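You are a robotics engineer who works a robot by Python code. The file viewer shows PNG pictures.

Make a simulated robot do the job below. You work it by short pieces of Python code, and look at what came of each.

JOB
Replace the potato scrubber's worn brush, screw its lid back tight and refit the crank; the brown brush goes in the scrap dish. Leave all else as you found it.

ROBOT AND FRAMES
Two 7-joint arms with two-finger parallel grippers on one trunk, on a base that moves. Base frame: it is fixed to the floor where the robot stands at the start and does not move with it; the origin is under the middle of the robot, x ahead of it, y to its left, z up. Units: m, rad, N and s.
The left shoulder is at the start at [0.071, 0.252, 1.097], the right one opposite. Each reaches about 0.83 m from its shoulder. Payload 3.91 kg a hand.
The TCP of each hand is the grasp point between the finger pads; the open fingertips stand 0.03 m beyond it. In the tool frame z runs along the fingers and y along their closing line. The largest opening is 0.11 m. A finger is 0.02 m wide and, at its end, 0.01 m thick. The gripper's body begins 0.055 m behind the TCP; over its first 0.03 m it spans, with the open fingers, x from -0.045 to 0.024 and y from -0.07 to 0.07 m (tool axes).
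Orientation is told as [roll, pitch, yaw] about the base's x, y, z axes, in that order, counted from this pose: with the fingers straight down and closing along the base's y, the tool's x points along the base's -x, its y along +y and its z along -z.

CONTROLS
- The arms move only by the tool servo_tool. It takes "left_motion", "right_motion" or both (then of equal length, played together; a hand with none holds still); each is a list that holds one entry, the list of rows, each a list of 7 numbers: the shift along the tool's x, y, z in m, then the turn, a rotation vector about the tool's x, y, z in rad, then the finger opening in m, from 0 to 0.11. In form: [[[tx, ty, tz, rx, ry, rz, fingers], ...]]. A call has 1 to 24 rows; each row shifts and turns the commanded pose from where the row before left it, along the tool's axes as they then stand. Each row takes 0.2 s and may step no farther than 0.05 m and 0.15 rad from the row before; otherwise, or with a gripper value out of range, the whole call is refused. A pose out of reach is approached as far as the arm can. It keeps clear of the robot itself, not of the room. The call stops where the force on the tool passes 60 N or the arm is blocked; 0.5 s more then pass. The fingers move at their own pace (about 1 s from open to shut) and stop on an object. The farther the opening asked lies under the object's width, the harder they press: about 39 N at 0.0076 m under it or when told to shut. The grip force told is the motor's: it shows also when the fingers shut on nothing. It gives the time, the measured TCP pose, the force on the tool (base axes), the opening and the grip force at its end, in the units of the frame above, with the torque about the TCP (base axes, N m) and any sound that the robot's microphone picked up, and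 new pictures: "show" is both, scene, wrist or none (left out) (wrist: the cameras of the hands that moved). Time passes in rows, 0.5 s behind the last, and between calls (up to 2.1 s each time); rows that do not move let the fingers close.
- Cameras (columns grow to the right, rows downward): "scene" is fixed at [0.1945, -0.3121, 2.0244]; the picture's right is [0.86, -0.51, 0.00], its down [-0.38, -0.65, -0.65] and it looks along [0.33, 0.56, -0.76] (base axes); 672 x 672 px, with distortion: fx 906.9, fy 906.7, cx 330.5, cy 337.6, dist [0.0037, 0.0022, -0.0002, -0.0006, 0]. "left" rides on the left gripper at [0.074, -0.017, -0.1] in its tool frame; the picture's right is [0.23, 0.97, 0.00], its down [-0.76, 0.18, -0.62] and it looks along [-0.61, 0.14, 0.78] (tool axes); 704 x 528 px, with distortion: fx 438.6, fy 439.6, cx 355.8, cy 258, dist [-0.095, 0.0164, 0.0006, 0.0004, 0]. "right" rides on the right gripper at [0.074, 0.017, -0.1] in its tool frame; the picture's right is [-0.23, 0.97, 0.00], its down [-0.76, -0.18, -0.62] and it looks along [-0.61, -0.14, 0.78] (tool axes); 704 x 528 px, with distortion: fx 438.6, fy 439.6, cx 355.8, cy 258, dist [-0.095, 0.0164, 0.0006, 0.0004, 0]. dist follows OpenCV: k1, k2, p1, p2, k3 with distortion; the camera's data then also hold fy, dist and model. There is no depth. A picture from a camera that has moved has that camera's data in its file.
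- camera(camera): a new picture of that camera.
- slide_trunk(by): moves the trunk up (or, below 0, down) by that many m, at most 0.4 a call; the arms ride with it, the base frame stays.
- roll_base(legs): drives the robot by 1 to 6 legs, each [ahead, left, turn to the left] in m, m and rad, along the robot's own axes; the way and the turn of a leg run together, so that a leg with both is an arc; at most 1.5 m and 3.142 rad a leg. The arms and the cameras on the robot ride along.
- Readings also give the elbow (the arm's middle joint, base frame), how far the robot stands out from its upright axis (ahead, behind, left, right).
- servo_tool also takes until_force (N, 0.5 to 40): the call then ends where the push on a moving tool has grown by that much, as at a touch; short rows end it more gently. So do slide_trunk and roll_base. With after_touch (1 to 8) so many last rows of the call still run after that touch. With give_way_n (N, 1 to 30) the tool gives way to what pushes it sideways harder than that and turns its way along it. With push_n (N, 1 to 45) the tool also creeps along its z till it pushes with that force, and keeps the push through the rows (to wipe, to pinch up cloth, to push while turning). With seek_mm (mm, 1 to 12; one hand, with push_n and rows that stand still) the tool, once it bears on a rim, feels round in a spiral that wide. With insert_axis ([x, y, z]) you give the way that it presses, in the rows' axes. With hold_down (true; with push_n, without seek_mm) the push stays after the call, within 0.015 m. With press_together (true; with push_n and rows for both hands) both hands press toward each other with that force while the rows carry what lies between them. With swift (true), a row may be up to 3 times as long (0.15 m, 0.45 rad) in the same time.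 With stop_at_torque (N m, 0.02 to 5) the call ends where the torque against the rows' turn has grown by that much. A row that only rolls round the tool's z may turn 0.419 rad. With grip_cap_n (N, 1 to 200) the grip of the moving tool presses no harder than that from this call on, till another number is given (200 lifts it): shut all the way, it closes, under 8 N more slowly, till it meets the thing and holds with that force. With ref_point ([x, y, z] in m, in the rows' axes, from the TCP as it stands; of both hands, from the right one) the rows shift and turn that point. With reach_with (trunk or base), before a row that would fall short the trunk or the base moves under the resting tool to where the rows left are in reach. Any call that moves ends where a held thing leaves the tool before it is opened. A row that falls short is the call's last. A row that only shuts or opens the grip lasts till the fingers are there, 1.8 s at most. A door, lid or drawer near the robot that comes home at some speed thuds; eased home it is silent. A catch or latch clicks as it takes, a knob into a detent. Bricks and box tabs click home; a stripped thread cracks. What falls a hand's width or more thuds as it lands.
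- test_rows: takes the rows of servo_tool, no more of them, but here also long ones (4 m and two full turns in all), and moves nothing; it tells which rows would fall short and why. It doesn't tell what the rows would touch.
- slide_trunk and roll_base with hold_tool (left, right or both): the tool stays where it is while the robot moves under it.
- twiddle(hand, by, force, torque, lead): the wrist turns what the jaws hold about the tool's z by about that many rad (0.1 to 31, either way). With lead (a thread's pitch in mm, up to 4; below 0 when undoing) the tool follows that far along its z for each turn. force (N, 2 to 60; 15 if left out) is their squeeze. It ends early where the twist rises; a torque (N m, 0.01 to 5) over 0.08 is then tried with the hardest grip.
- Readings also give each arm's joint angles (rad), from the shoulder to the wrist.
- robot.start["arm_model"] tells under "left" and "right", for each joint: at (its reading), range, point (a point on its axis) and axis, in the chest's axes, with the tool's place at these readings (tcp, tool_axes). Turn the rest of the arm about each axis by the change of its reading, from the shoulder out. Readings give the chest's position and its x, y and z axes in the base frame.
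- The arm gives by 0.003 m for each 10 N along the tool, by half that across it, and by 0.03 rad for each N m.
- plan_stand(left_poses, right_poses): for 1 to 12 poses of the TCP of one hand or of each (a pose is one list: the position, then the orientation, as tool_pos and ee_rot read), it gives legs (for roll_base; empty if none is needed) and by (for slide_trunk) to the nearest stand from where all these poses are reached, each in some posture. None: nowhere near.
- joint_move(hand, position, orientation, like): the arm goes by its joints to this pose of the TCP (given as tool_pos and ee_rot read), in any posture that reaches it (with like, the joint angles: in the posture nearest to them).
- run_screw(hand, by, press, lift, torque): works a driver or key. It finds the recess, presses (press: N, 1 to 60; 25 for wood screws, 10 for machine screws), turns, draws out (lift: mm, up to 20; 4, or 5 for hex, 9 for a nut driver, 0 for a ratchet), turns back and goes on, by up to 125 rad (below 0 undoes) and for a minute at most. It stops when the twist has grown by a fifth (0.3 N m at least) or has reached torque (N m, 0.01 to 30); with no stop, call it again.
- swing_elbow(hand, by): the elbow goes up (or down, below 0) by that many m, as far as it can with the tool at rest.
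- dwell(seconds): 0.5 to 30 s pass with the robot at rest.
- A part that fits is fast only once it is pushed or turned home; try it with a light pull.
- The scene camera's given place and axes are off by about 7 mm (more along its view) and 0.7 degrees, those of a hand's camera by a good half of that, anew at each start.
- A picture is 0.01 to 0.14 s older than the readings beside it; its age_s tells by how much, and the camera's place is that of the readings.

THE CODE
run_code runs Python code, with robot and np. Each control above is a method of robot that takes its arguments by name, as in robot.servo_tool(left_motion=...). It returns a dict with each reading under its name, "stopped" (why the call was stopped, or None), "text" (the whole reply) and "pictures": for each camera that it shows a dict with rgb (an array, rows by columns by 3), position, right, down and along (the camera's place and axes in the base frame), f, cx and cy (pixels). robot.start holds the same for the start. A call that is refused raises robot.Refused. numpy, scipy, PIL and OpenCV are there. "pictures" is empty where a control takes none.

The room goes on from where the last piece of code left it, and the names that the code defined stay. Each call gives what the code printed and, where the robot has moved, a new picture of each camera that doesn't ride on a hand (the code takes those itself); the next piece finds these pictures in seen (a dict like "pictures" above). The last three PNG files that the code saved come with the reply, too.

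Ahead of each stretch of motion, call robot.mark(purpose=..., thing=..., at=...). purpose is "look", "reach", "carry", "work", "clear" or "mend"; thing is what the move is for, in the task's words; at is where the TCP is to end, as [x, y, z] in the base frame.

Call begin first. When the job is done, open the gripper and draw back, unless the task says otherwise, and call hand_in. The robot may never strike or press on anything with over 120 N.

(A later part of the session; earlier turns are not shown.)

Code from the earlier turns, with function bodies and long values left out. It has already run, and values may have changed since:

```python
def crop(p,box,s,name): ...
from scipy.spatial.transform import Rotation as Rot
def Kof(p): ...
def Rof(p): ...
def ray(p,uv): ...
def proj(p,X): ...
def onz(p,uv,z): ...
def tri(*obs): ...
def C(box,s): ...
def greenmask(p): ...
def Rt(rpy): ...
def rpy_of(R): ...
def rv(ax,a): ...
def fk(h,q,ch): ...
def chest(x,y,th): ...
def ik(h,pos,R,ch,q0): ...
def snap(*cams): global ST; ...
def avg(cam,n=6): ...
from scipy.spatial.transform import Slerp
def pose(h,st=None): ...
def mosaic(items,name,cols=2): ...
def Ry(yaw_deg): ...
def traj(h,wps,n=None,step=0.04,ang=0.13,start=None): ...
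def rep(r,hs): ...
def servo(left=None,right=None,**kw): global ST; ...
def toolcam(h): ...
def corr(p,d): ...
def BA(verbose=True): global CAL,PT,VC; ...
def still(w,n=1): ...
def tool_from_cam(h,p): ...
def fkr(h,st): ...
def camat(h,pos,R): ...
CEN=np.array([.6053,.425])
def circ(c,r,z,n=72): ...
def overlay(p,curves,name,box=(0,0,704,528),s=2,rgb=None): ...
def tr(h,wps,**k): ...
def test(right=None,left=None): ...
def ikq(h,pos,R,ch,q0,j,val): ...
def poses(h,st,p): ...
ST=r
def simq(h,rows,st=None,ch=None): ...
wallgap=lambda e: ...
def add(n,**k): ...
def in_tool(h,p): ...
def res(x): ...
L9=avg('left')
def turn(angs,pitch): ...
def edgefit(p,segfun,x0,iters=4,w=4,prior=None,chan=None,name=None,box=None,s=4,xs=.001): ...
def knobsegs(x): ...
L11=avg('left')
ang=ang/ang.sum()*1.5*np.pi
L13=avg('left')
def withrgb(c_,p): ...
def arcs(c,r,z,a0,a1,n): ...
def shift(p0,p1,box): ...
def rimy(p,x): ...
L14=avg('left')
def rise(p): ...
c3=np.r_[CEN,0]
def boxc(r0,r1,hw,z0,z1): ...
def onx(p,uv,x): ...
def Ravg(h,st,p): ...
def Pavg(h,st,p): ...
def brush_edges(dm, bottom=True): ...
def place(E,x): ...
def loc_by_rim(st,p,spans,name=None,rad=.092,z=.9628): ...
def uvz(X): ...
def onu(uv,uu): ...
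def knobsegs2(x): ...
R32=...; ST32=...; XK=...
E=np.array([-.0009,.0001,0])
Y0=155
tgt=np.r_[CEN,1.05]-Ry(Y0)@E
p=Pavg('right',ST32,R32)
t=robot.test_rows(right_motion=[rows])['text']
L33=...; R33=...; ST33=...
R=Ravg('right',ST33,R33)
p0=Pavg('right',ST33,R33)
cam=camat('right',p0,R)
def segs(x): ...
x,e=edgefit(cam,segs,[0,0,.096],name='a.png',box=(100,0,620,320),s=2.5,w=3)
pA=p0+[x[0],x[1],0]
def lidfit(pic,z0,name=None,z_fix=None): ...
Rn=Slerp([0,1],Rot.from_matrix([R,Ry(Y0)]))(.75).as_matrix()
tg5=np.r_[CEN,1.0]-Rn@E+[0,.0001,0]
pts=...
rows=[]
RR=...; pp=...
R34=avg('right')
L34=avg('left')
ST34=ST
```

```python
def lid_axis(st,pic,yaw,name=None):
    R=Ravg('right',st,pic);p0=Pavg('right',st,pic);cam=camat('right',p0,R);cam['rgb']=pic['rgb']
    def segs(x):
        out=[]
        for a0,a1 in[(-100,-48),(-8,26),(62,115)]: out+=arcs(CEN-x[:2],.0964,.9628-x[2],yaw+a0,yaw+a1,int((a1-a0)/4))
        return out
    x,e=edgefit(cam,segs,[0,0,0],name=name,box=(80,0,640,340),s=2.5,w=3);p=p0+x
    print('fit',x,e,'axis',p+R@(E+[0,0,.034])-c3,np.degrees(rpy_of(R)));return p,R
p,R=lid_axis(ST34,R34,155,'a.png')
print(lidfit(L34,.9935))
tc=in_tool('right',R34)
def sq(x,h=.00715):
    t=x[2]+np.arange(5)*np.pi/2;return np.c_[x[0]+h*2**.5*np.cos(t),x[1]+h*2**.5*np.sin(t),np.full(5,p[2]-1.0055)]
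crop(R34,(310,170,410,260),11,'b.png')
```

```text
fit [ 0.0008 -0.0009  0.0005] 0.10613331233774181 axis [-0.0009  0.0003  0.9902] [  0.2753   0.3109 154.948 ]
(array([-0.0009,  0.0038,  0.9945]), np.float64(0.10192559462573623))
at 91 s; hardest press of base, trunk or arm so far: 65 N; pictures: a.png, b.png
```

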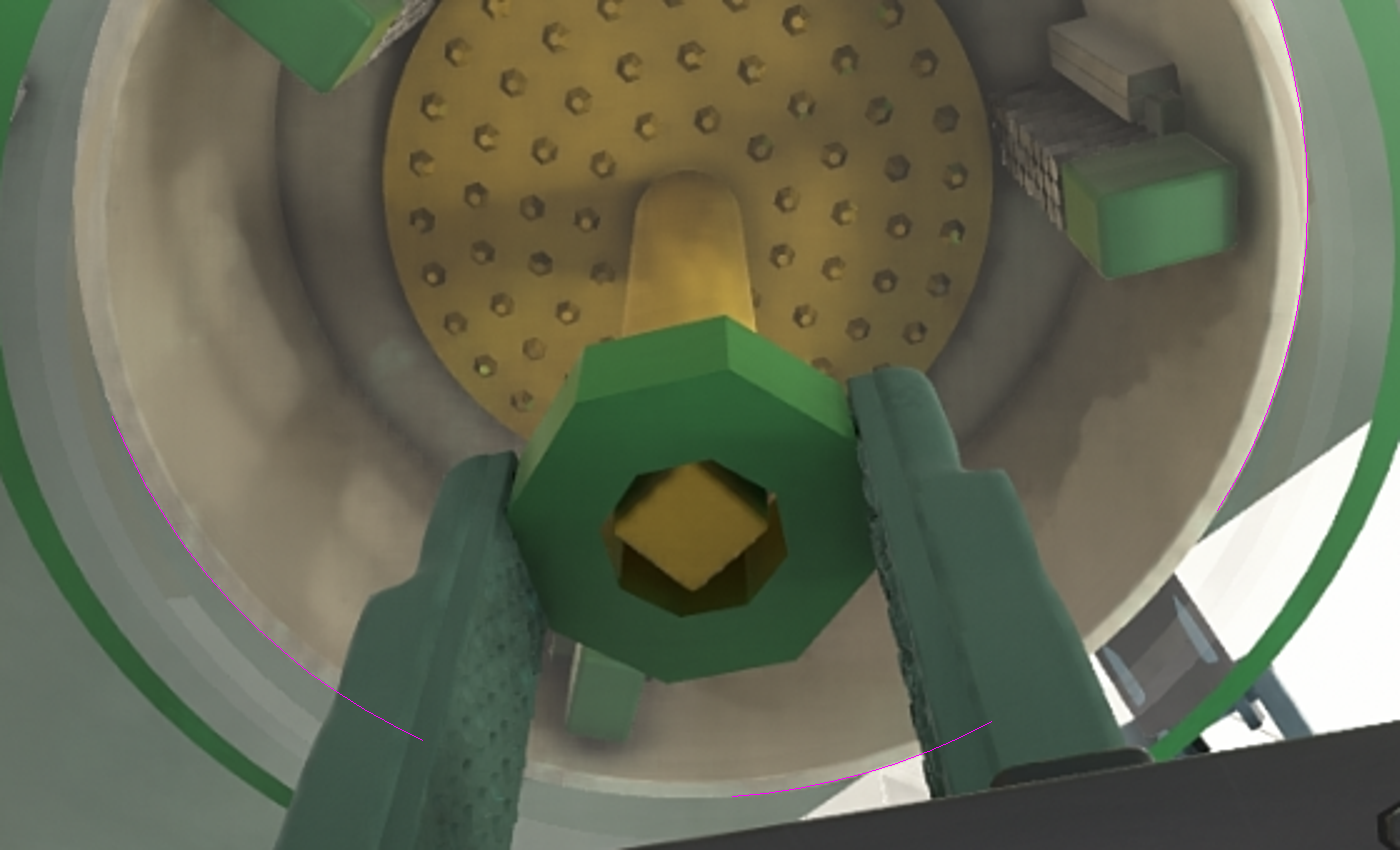

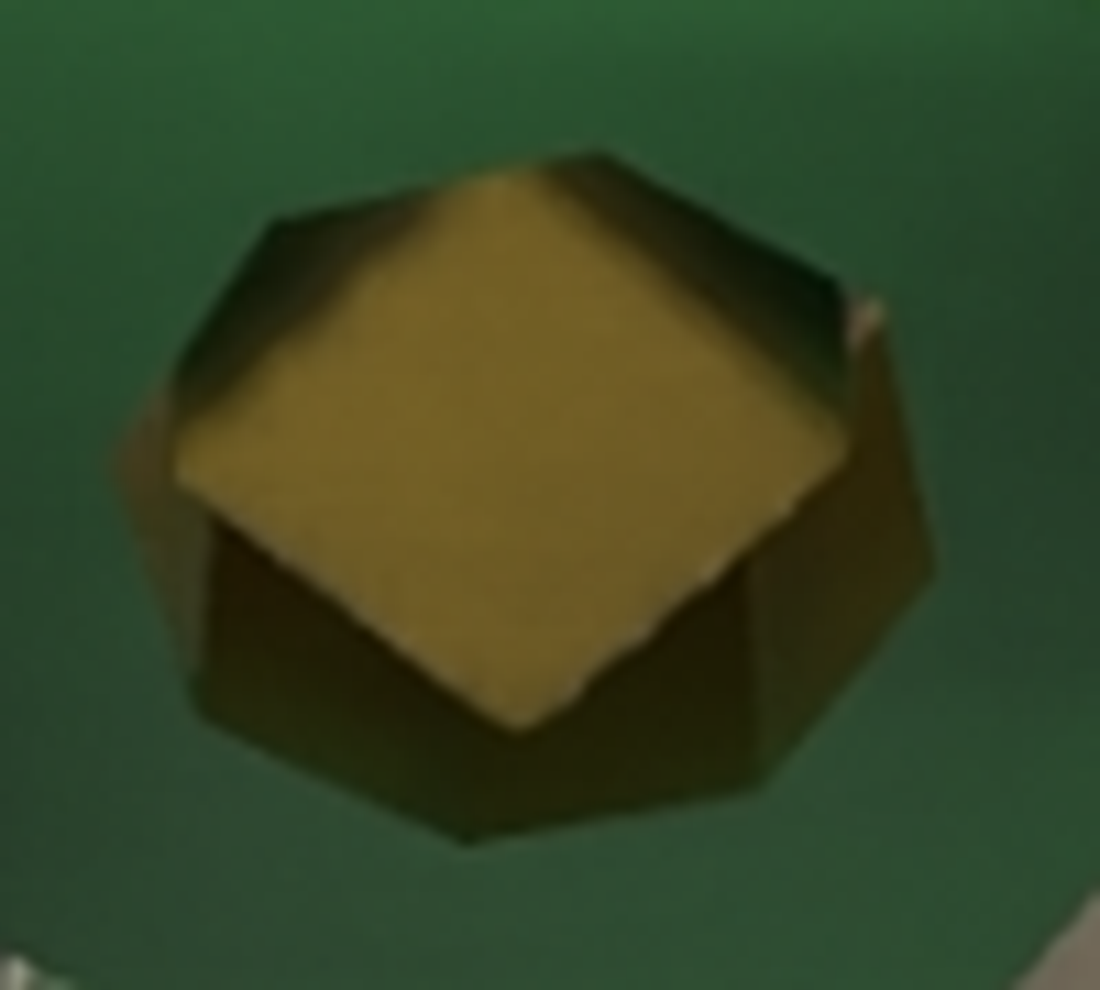

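```python
Rn=Slerp([0,1],Rot.from_matrix([R,Ry(Y0)]))(.5).as_matrix()
ax=np.r_[CEN+[.00005,-.00005],0]-Rn@(E+[0,0,.034])
pts=[np.r_[ax[:2],p[2]+.0007]]+[np.r_[ax[:2],z] for z in [p[2]-.001,p[2]-.003]+list(np.arange(p[2]-.006,1.0065,-.003))+list(np.arange(1.005,.9955,-.0015))]
def rows_to(pts,pp,RR,Rn,w=0):
    rows=[]
    for q in pts:
        rows.append([float(x) for x in np.r_[RR.T@(q-pp),Rot.from_matrix(RR.T@Rn).as_rotvec(),w]]);pp,RR=q,Rn
    return rows
r=servo(right=rows_to(pts,p,R,Rn),until_force=6);R35=avg('right');L35=avg('left');ST35=ST;poses('right',ST35,R35)
print('rise',rise(L35),lidfit(L35,ST['right_tool_pos'][2]-.030,'b.png'));p,R=lid_axis(ST35,R35,155);crop(R35,(0,0,704,380),2,'a.png');print(edgefit(in_tool('right',R35),knobsegs,XK))
```

```text
t 94.0 stopped: stopped in row 13 (right hand): the force on the tool changed by as much as was asked; the commanded pose now lies on the row's line, as far along as the tool got
  right [0.606, 0.4247, 1.0003] [ -0.11  -0.06 155.1 ] F [-1.6, -1.2, -0.6] T [0.26, -0.38, -0.03] w 0.0437 38.7 q [2.285, -0.099, -1.489, 1.496, 1.758, -1.642, -1.086]
  * right joints allow a turn about the tool's z of [4.189, -1.92]
  * hardest press of base, trunk or arm so far 65 N
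  * stops so far 2
  * stopped in row 13 (right hand) the force on the tool changed by as much as was asked; the commanded pose now lies on the row's line, as far along as the tool got
right frame diff 0.9527591253443526
left frame diff 7.428988930498163
right [0.606  0.4247 1.0003] [0.6036 0.4256 1.0008] [0.6054 0.4252 1.0028]
rise 3.716374102117298 (array([-0.0001,  0.0035,  0.9727]), np.float64(0.2002946287491928))
fit [ 0.0012 -0.0008  0.0015] 0.19911936002743585 axis [ 0.     -0.0002  0.9687] [ -0.1245  -0.0641 154.9813]
(array([-0.0011, -0.    ,  0.0156,  0.395 ]), np.float64(0.48150692121397687))
at 94 s; hardest press of base, trunk or arm so far: 65 N; pictures: scene, b.png, a.png
```

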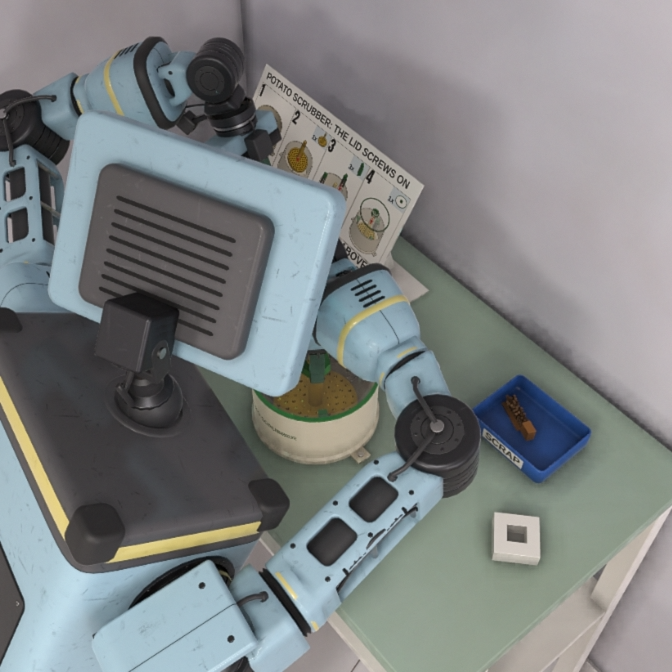

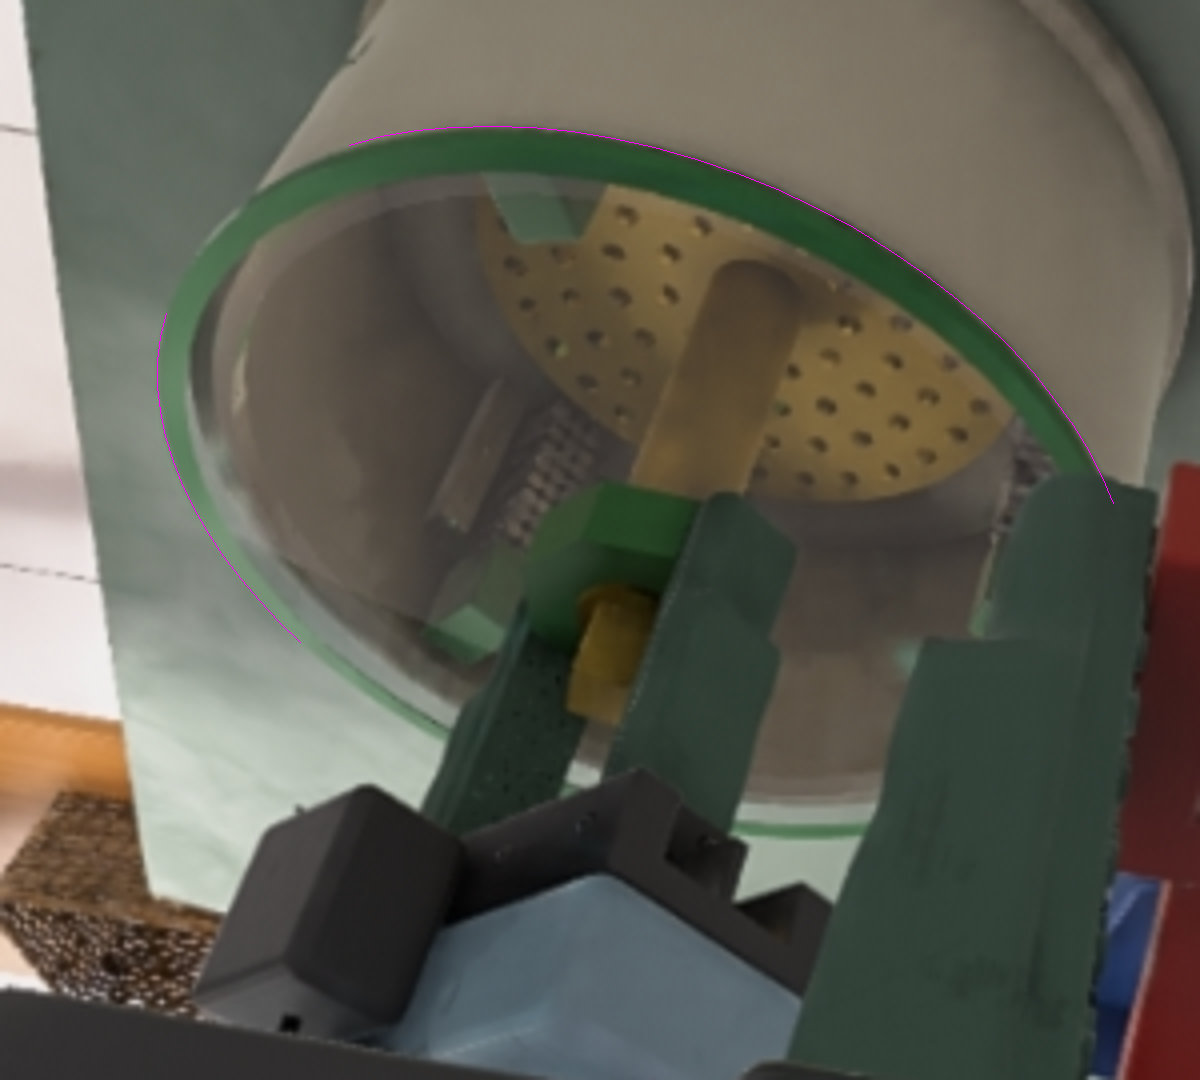

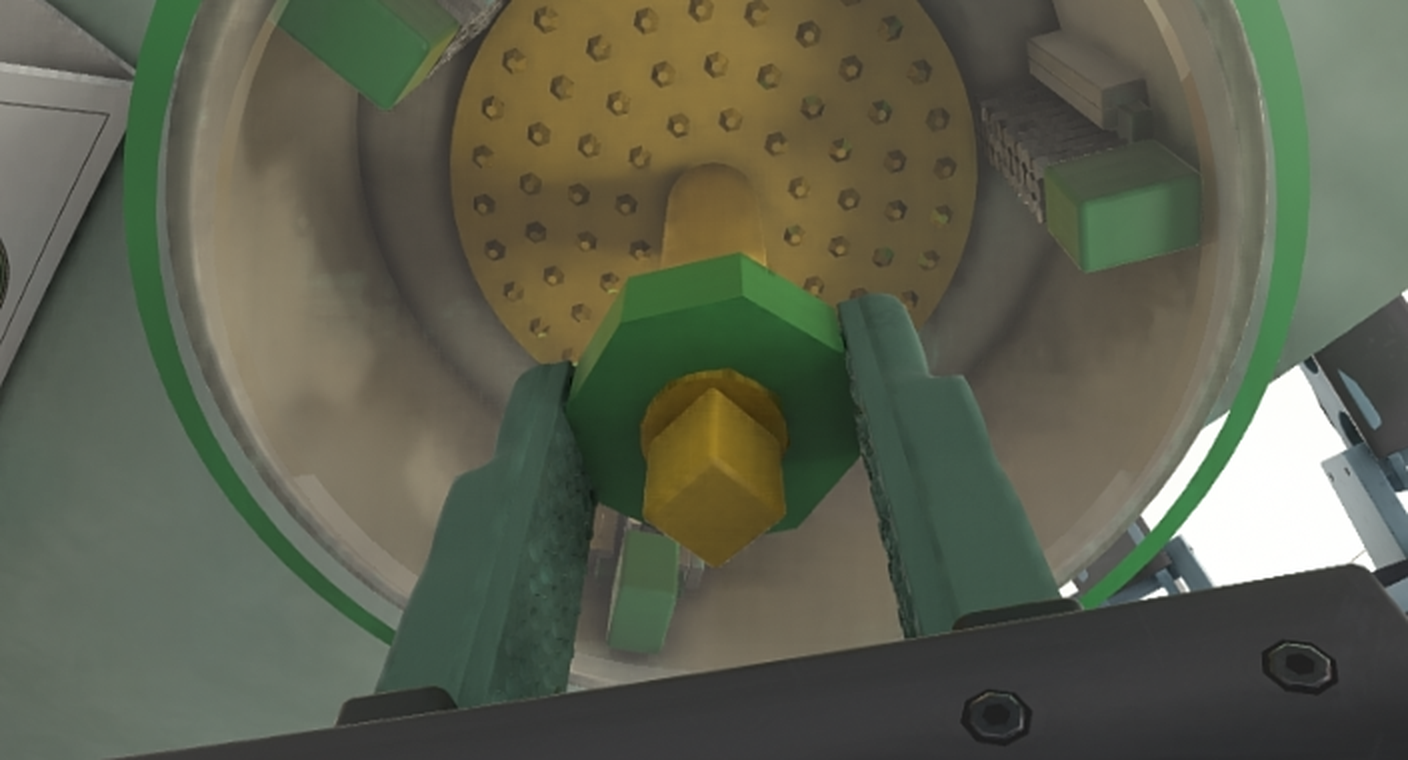

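```python
robot.mark(purpose="work",thing="lid",at=[*CEN,.9985])
rows=turn([.08]+[.149]*23,.003)
rows[0][:3]=[float(x) for x in np.array(rows[0][:3])+R.T@np.array([-.0003,-.0002,-.0008])]
rows[0][3:6]=[float(x) for x in np.array(rows[0][3:6])+R.T@np.array([.003,-.003,0])]
r=servo(right=rows,ref_point=[-.001,.0002,0],stop_at_torque=.6)
R36=avg('right');L36=avg('left');ST36=ST;poses('right',ST36,R36)
print('rise',rise(L36),lidfit(L36,.971,'b.png'));crop(R36,(0,0,704,380),2,'a.png');print(edgefit(in_tool('right',R36),knobsegs,XK))
```

```text
t 99.2 stopped: None
  right [0.6045, 0.426, 1.0003] [ -0.11  -0.11 -46.07] F [4.2, 2.8, 1.7] T [-0.25, 0.23, 0.04] w 0.0437 38.7 q [2.522, -0.117, -1.744, 1.497, 2.019, -1.4, 2.349]
  * right joints allow a turn about the tool's z of [0.698, -5.411]
  * hardest press of base, trunk or arm so far 65 N
  * stops so far 2
right frame diff 4.0971782813934805
left frame diff 5.954309608872819
right [0.6045 0.426  1.0003] [0.6045 0.4265 0.9991] [0.6032 0.4256 1.0014]
rise 2.1610217981346347 (array([-0.    ,  0.0028,  0.9709]), np.float64(0.10017457698378993))
(array([-0.0012, -0.    ,  0.0156,  0.3938]), np.float64(0.40192149196754756))
at 99 s; hardest press of base, trunk or arm so far: 65 N; pictures: scene, b.png, a.png
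```

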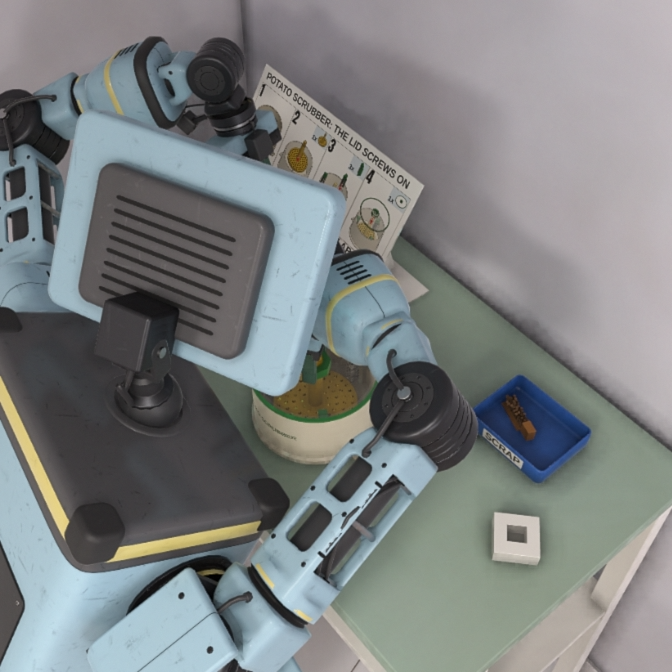

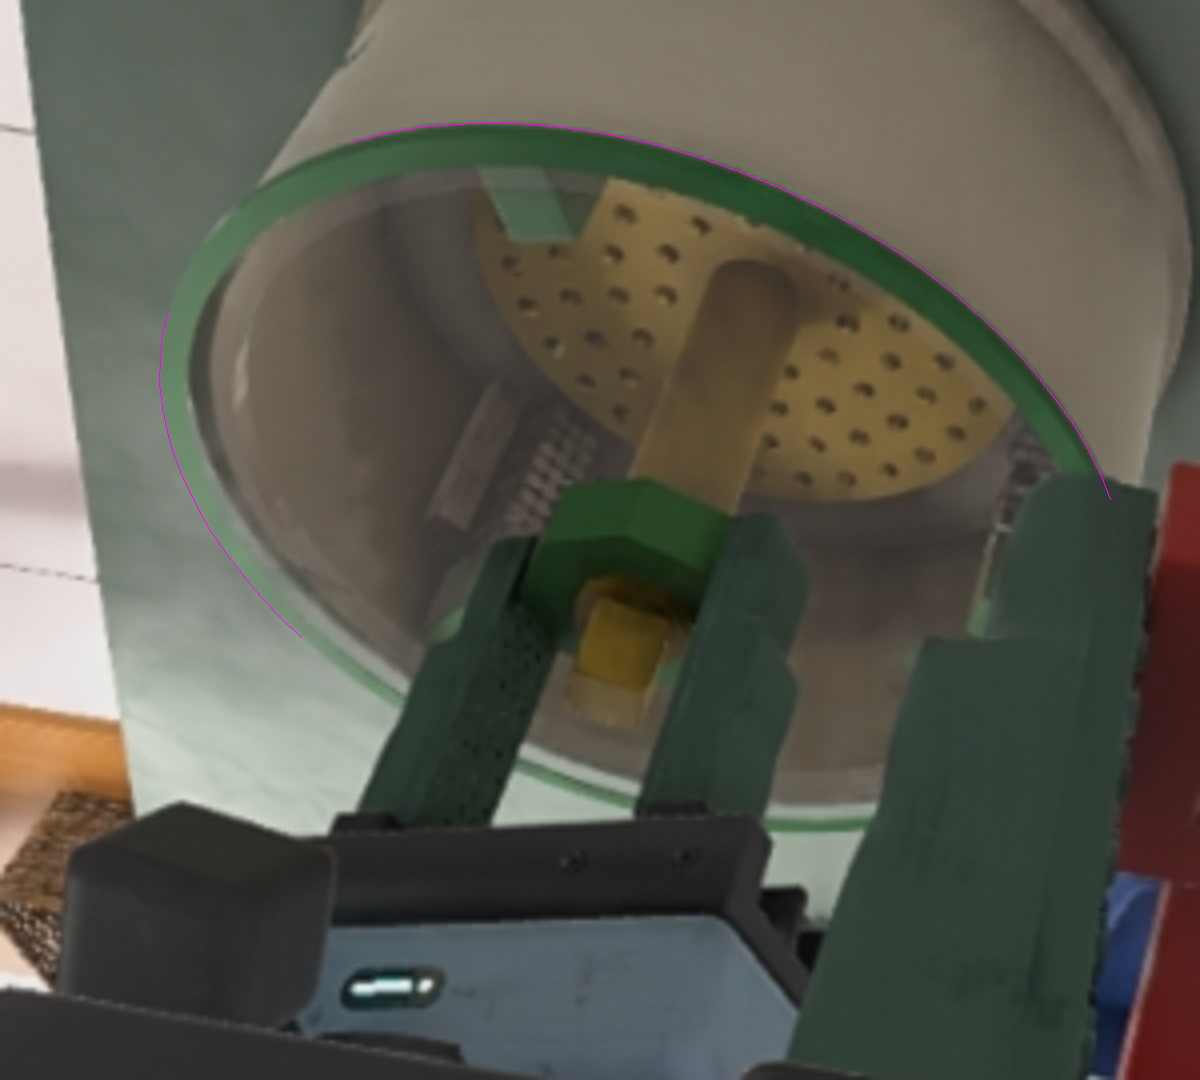

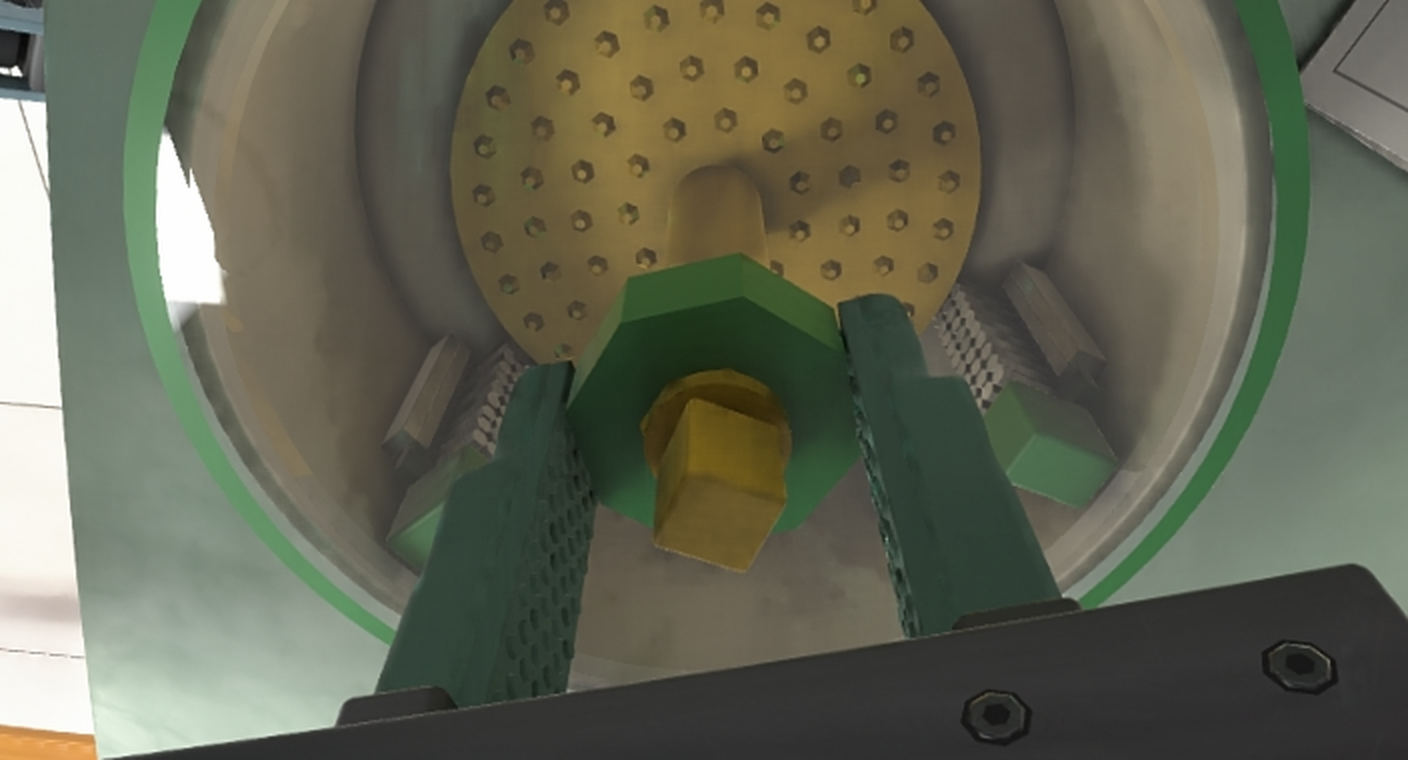

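```python
R=Ravg('right',ST36,R36);s_=R.T@np.array([.001,.0007,.0008])+[-.0007,0,0];w_=R.T@np.array([0,.002,0])
rows=[[*map(float,s_),*map(float,w_),0]]+still(.058,1)+[[0,0,0,0,0,-float(a_),.058] for a_ in ang]
r=servo(right=rows);R37=avg('right',3);ST37=ST
xk,e=edgefit(in_tool('right',R37),knobsegs,[0,0,.016,.39],name='a.png',box=(250,90,460,290),s=4,w=6);print(xk,e,np.degrees(rpy_of(Ravg('right',ST37,R37))))
if abs(xk[0])<.003 and abs(xk[1])<.003 and e<.7:
    r=servo(right=[[float(xk[0])*.7,float(xk[1])*.8,0,0,0,0,0]]+still(0,2));R38=avg('right');ST38=ST
    XK,e=edgefit(in_tool('right',R38),knobsegs,[0,0,.016,.39],name='a.png',box=(250,90,460,290),s=4,w=6);print(XK,e)
```

```text
t 102.8 stopped: None
  right [0.6051, 0.4267, 1.0017] [   0.06   -0.11 -135.56] F [0.8, 0.1, 4.9] T [0.1, 0.09, -0.03] w 0.0578 0.0 q [2.229, -0.113, -1.428, 1.489, 1.695, -1.707, -2.288]
  * right joints allow a turn about the tool's z of [5.411, -0.698]
  * hardest press of base, trunk or arm so far 65 N
  * stops so far 2
right frame diff 6.4264466396923785
[0.0006 0.0013 0.0121 0.1807] 0.728348355280388 [   0.0139    0.0115 -135.6048]
at 103 s; hardest press of base, trunk or arm so far: 65 N; pictures: scene, a.png
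```

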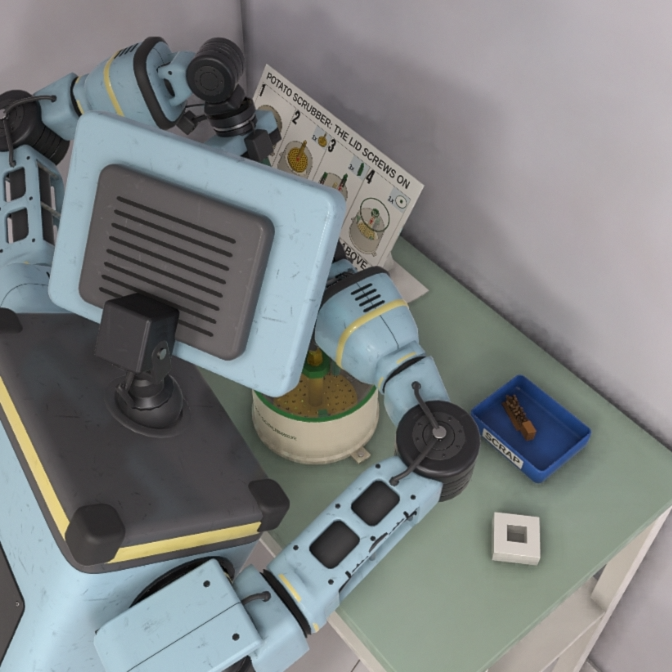

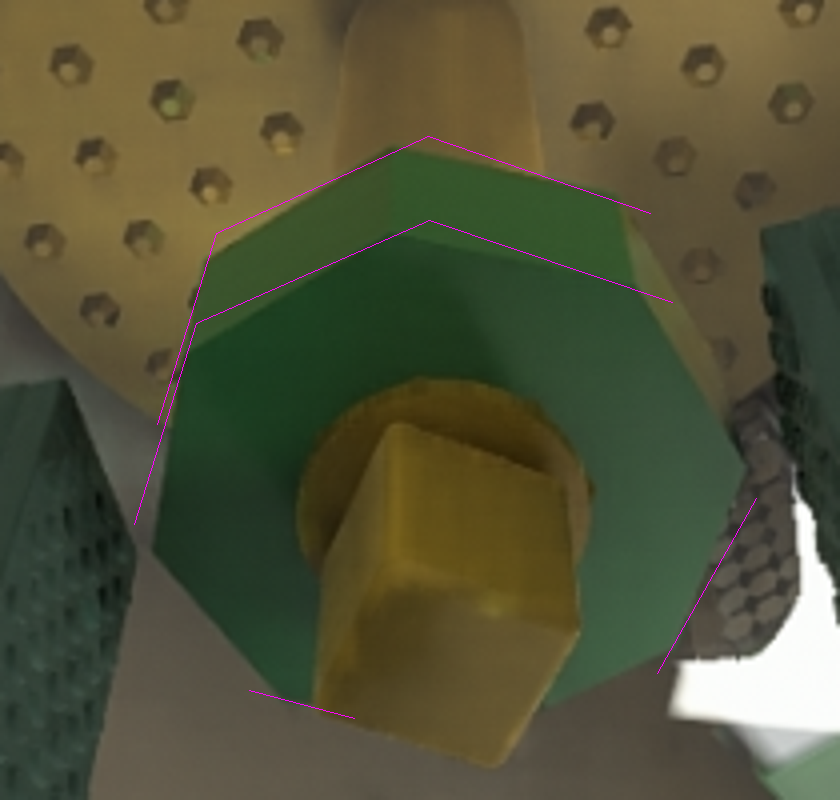

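```python
L37=avg('left');R37=avg('right');print('rise',rise(L37),lidfit(L37,.971,'b.png'))
xk,e=edgefit(in_tool('right',R37),knobsegs,[-.001,0.001,.015,.04],name='a.png',box=(250,90,460,290),s=4,w=6);print(xk,e)
crop(R37,(0,0,704,380),2,'c.png')
```

```text
left frame diff 0.8712731003213958
right frame diff 3.625861778294307
rise 3.6466465261552146 (array([-0.    ,  0.0036,  0.9727]), np.float64(0.20312797021387188))
[0.0002 0.0015 0.012  0.0663] 0.4091727226804116
at 103 s; hardest press of base, trunk or arm so far: 65 N; pictures: b.png, a.png, c.png
```

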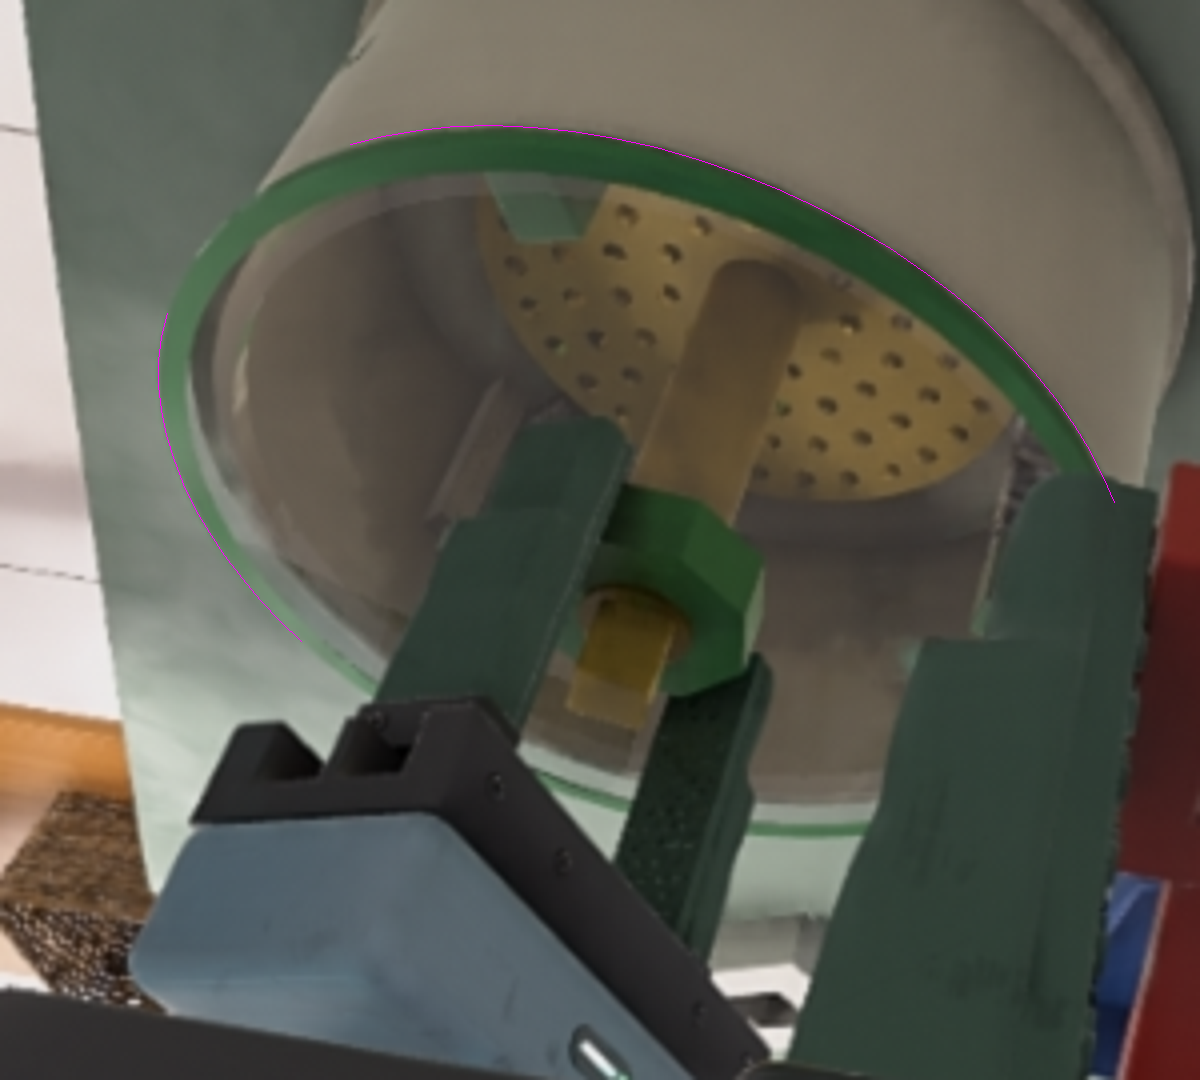

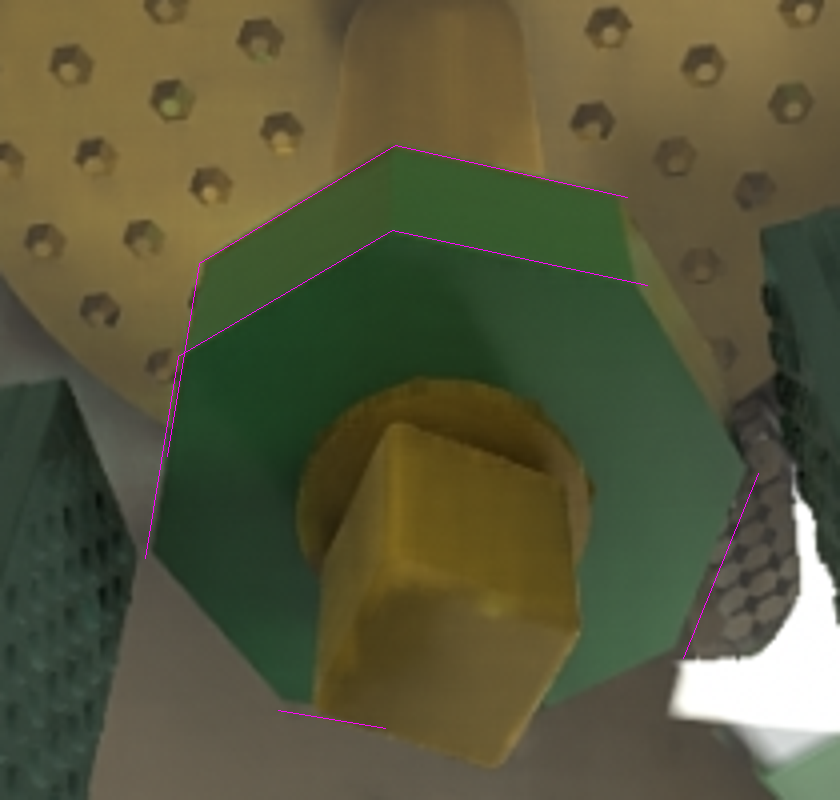

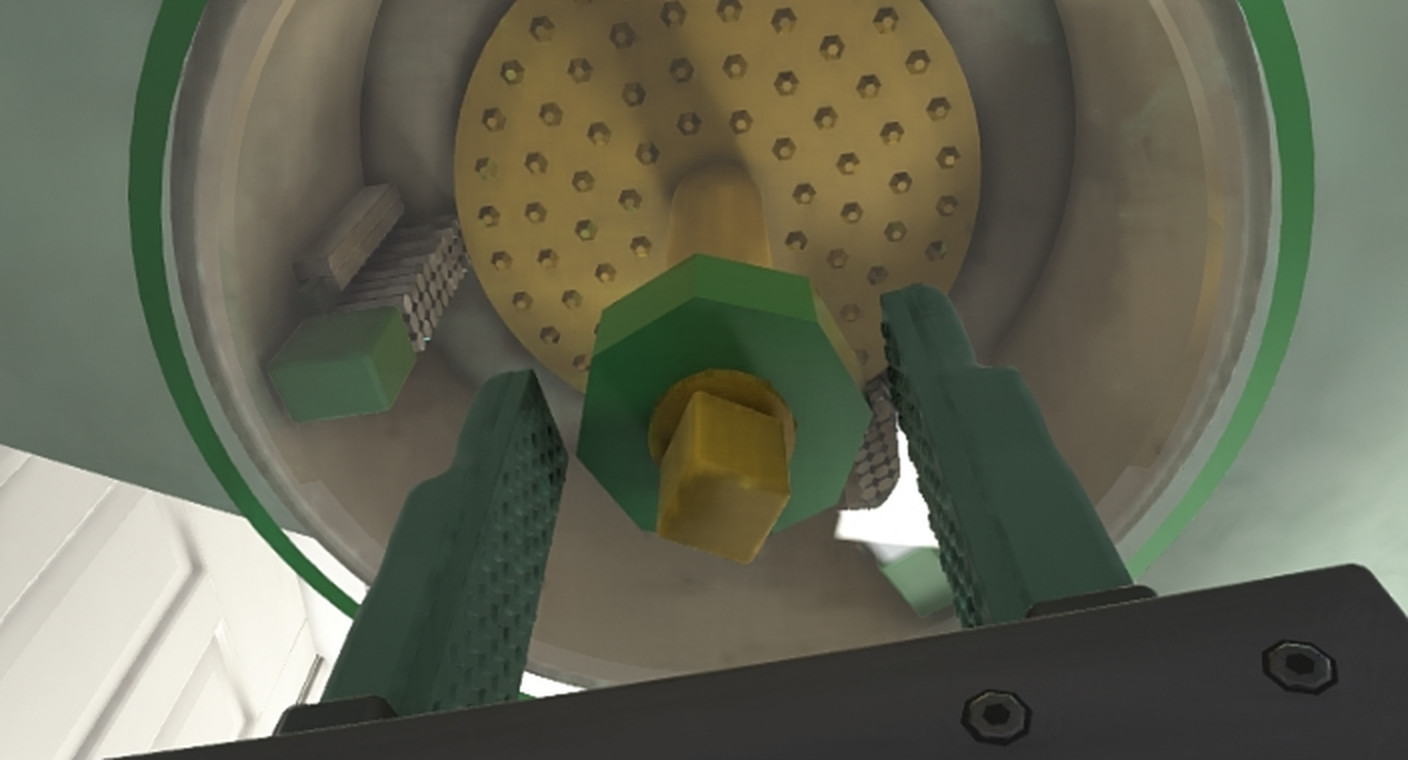

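```python
def knobsegs3(x):
    t=x[3]-np.arange(9)*np.pi/4;T=np.c_[.024*np.cos(t),.024*np.sin(t),np.zeros(9)]+x[:3];B=T+[0,0,.015]
    return [(T[0],T[1]),(T[2],T[3]),(T[5],T[6]),(T[7],T[8]),(B[0],B[1]),(B[7],B[8]),(T[6],T[7])]
xk,e=edgefit(in_tool('right',R37),knobsegs3,[-.001,0.001,.015,.05],w=4);print(xk,e)
robot.mark(purpose="mend",thing="lid",at=[*CEN,1.005])
da=float(xk[3]-np.pi/8)
rows=[[0,0,-.0045,0,0,0,.058],[float(xk[0]),float(xk[1]),0,0,0,0,.058]]+[[0,0,0,0,0,da*f_,.058] for f_ in(.3,.4,.3)]
r=servo(right=rows);R38=avg('right',3);ST38=ST
xk,e=edgefit(in_tool('right',R38),knobsegs,[0,0,.018,.39],name='a.png',box=(250,90,460,290),s=4,w=6);print(xk,e,np.degrees(rpy_of(Ravg('right',ST38,R38))))
```

```text
[-0.0013  0.0009  0.0154  0.0621] 0.44927677793199083
t 104.1 stopped: None
  right [0.603, 0.4245, 1.0047] [   0.      0.   -117.06] F [0.6, -0.2, 0.8] T [0.01, 0.02, -0.03] w 0.0579 0.0 q [2.225, -0.108, -1.417, 1.499, 1.693, -1.717, -2.606]
  * right joints allow a turn about the tool's z of [5.76, -0.349]
  * hardest press of base, trunk or arm so far 65 N
  * stops so far 2
right frame diff 4.455801803546832
[ 0.0008 -0.0001  0.0181  0.3887] 0.3876932636556271 [  -0.0178    0.0503 -117.0519]
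at 104 s; hardest press of base, trunk or arm so far: 65 N; pictures: scene, a.png
```

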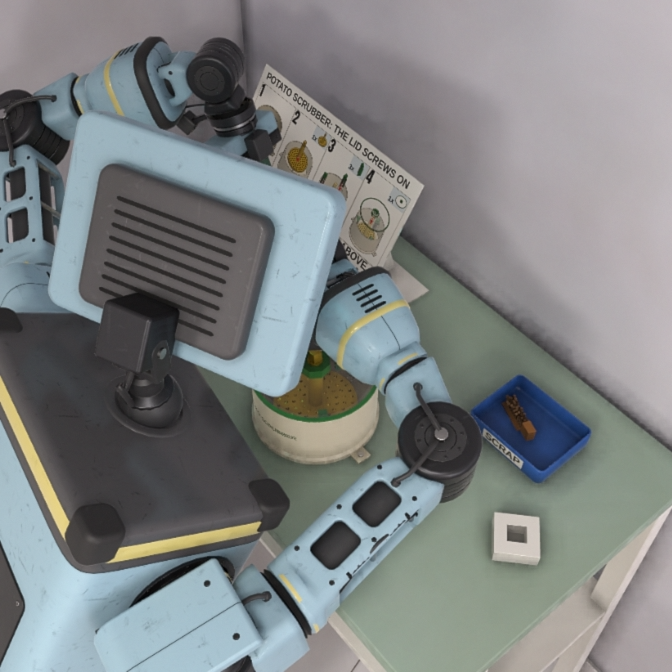

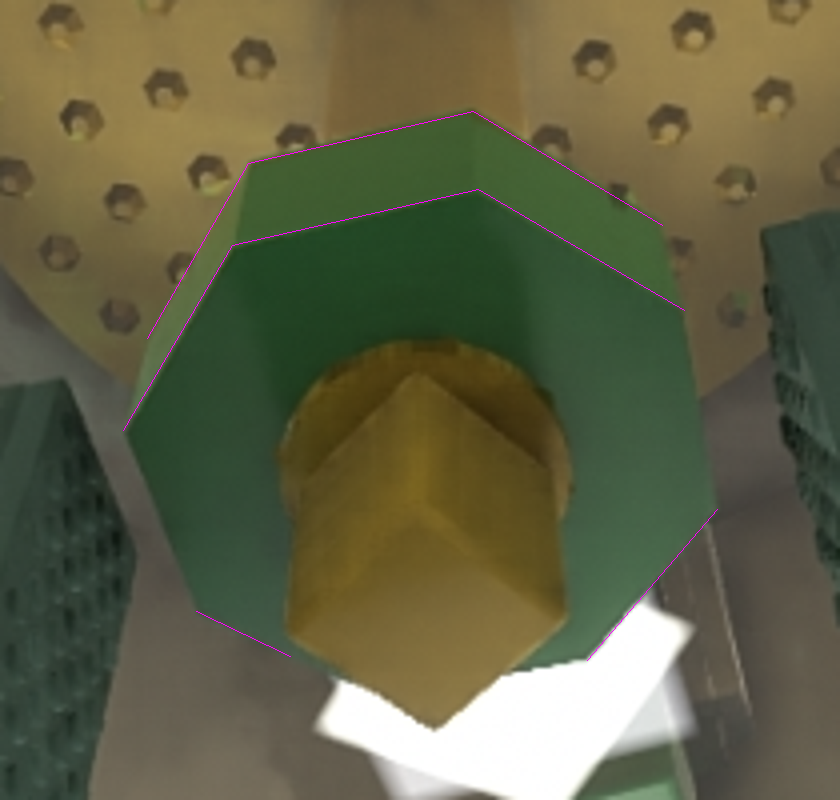

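```python
robot.mark(purpose="work",thing="lid",at=[*CEN,1.001])
r=servo(right=still(0,1))
rows=turn([.1,.18]+[.235]*20+[.15,.07],.003);rows[0][2]+=.0006
r=servo(right=rows,ref_point=[.0007,.0001,0],stop_at_torque=.8,swift=True)
R39=avg('right');L39=avg('left');ST39=ST;poses('right',ST39,R39)
print('rise',rise(L39),lidfit(L39,.970,'b.png'));print(edgefit(in_tool('right',R39),knobsegs,xk,name='a.png',box=(250,90,460,290),s=4))
```

```text
t 105.0 stopped: None
  right [0.6029, 0.4245, 1.0047] [   0.      0.   -116.94] F [0.1, -0.6, -0.4] T [0.06, -0.04, -0.04] w 0.0439 39.0 q [2.225, -0.108, -1.417, 1.499, 1.693, -1.717, -2.608]
  * left_mean force [0.33, 0.29, -0.29]
  * right_mean force [0.1, -0.18, -0.29]
  * right joints allow a turn about the tool's z of [5.76, -0.349]
  * hardest press of base, trunk or arm so far 65 N
  * stops so far 2
t 110.2 stopped: None
  right [0.606, 0.4248, 1.0015] [  0.     0.06 -54.83] F [1.4, 2.8, 3.6] T [-0.03, -0.03, 0.01] w 0.0439 38.2 q [2.541, -0.112, -1.758, 1.499, 2.042, -1.386, 2.491]
  * right joints allow a turn about the tool's z of [0.524, -5.585]
  * hardest press of base, trunk or arm so far 65 N
  * stops so far 2
right frame diff 1.0597765653696052
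left frame diff 6.161772196395776
right [0.606  0.4248 1.0015] [0.607  0.424  1.0014] [0.6055 0.4248 1.0019]
rise 1.5274328381070104 (array([0.0001, 0.0027, 0.97  ]), np.float64(0.09958191539592878))
(array([ 0.0008, -0.    ,  0.0182,  0.3864]), np.float64(0.31071190841721974))
at 110 s; hardest press of base, trunk or arm so far: 65 N; pictures: scene, b.png, a.png
```

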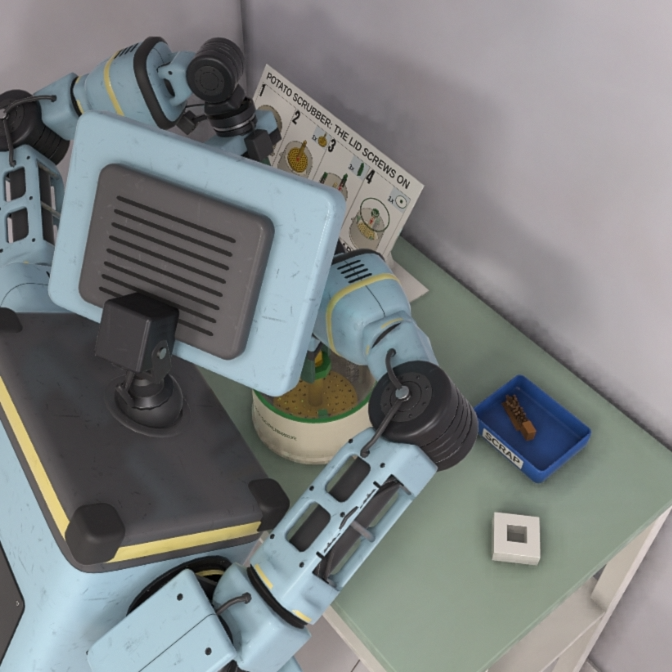

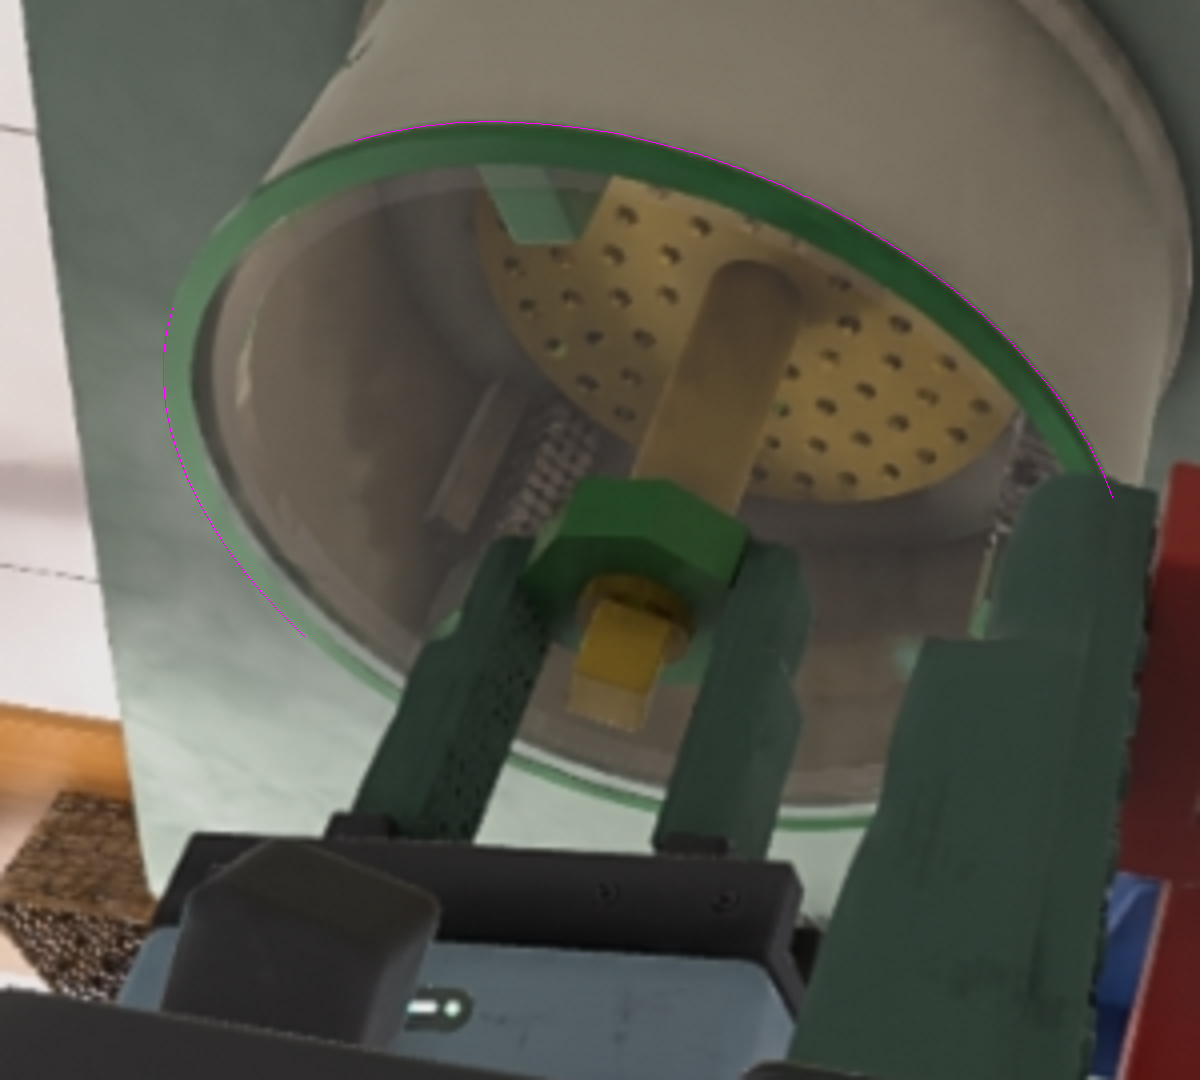

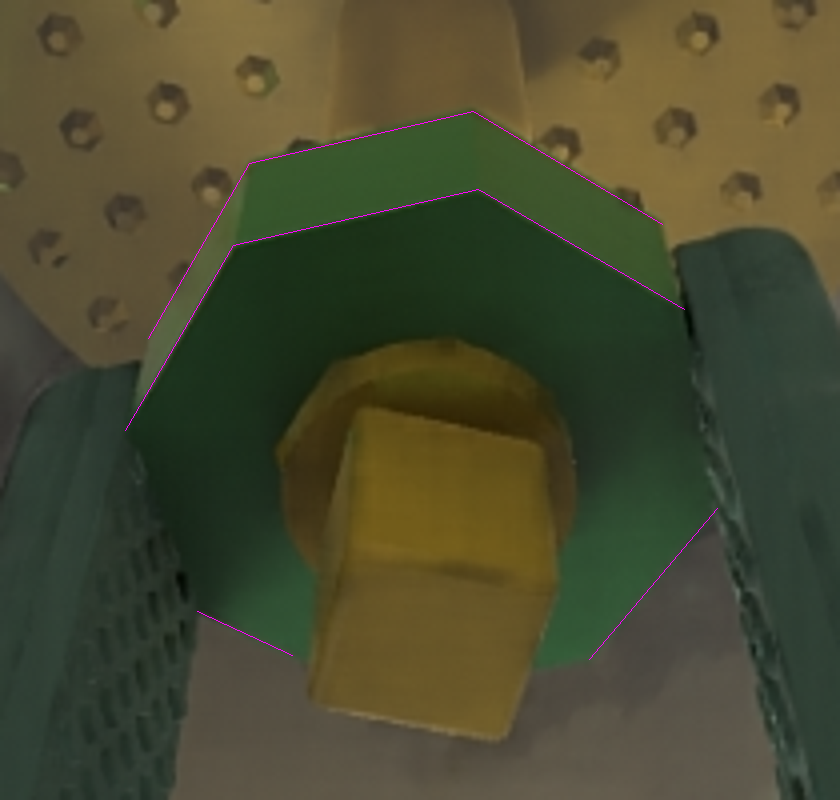

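```python
R=Ravg('right',ST39,R39);s_=R.T@np.array([.0003,.0007,.0016])+[.0007,0,0]
ang2=np.array([.5]+[1]*9+[.5]);ang2=ang2/ang2.sum()*1.25*np.pi
rows=[[*map(float,s_),0,0,0,0]]+still(.058,1)+[[0,0,0,0,0,-float(a_),.058] for a_ in ang2]
r=servo(right=rows);R40=avg('right',3);L40=avg('left',3);ST40=ST
xk,e=edgefit(in_tool('right',R40),knobsegs,[0,0,.018,.39],name='a.png',box=(250,90,460,290),s=4,w=6);print(xk,e,'rise',rise(L40))
if abs(xk[0])<.002 and abs(xk[1])<.002 and e<.7 and abs(xk[3]-.39)<.04:
    r=servo(right=[[0,float(xk[1])*.7,0,0,0,0,0]]+still(0,1));R41=avg('right');ST41=ST
    XK,e=edgefit(in_tool('right',R41),knobsegs,xk,name='a.png',box=(250,90,460,290),s=4,w=6);print(XK,e)
```

```text
t 113.3 stopped: None
  right [0.6047, 0.4254, 1.0035] [ -0.4   -0.11 170.34] F [-0.5, 0.2, 0.4] T [0.0, 0.02, 0.01] w 0.0579 0.1 q [2.262, -0.099, -1.463, 1.501, 1.735, -1.665, -1.349]
  * right joints allow a turn about the tool's z of [4.538, -1.571]
  * hardest press of base, trunk or arm so far 65 N
  * stops so far 2
right frame diff 4.131198347107438
left frame diff 2.226339208849862
[-0.0008 -0.0004  0.0195  0.3942] 0.4204018777495699 rise 1.260504004349833
t 114.3 stopped: None
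  right [0.6048, 0.4258, 1.0034] [ -0.52  -0.11 170.45] F [-0.6, -0.5, 0.1] T [0.01, -0.04, -0.01] w 0.0441 39.2 q [2.26, -0.099, -1.463, 1.499, 1.733, -1.663, -1.351]
  * right joints allow a turn about the tool's z of [4.538, -1.571]
  * hardest press of base, trunk or arm so far 65 N
  * stops so far 2
right frame diff 1.2630109690656566
[-0.0007 -0.      0.0195  0.3995] 0.39850733912048764
at 114 s; hardest press of base, trunk or arm so far: 65 N; pictures: scene, a.png
```

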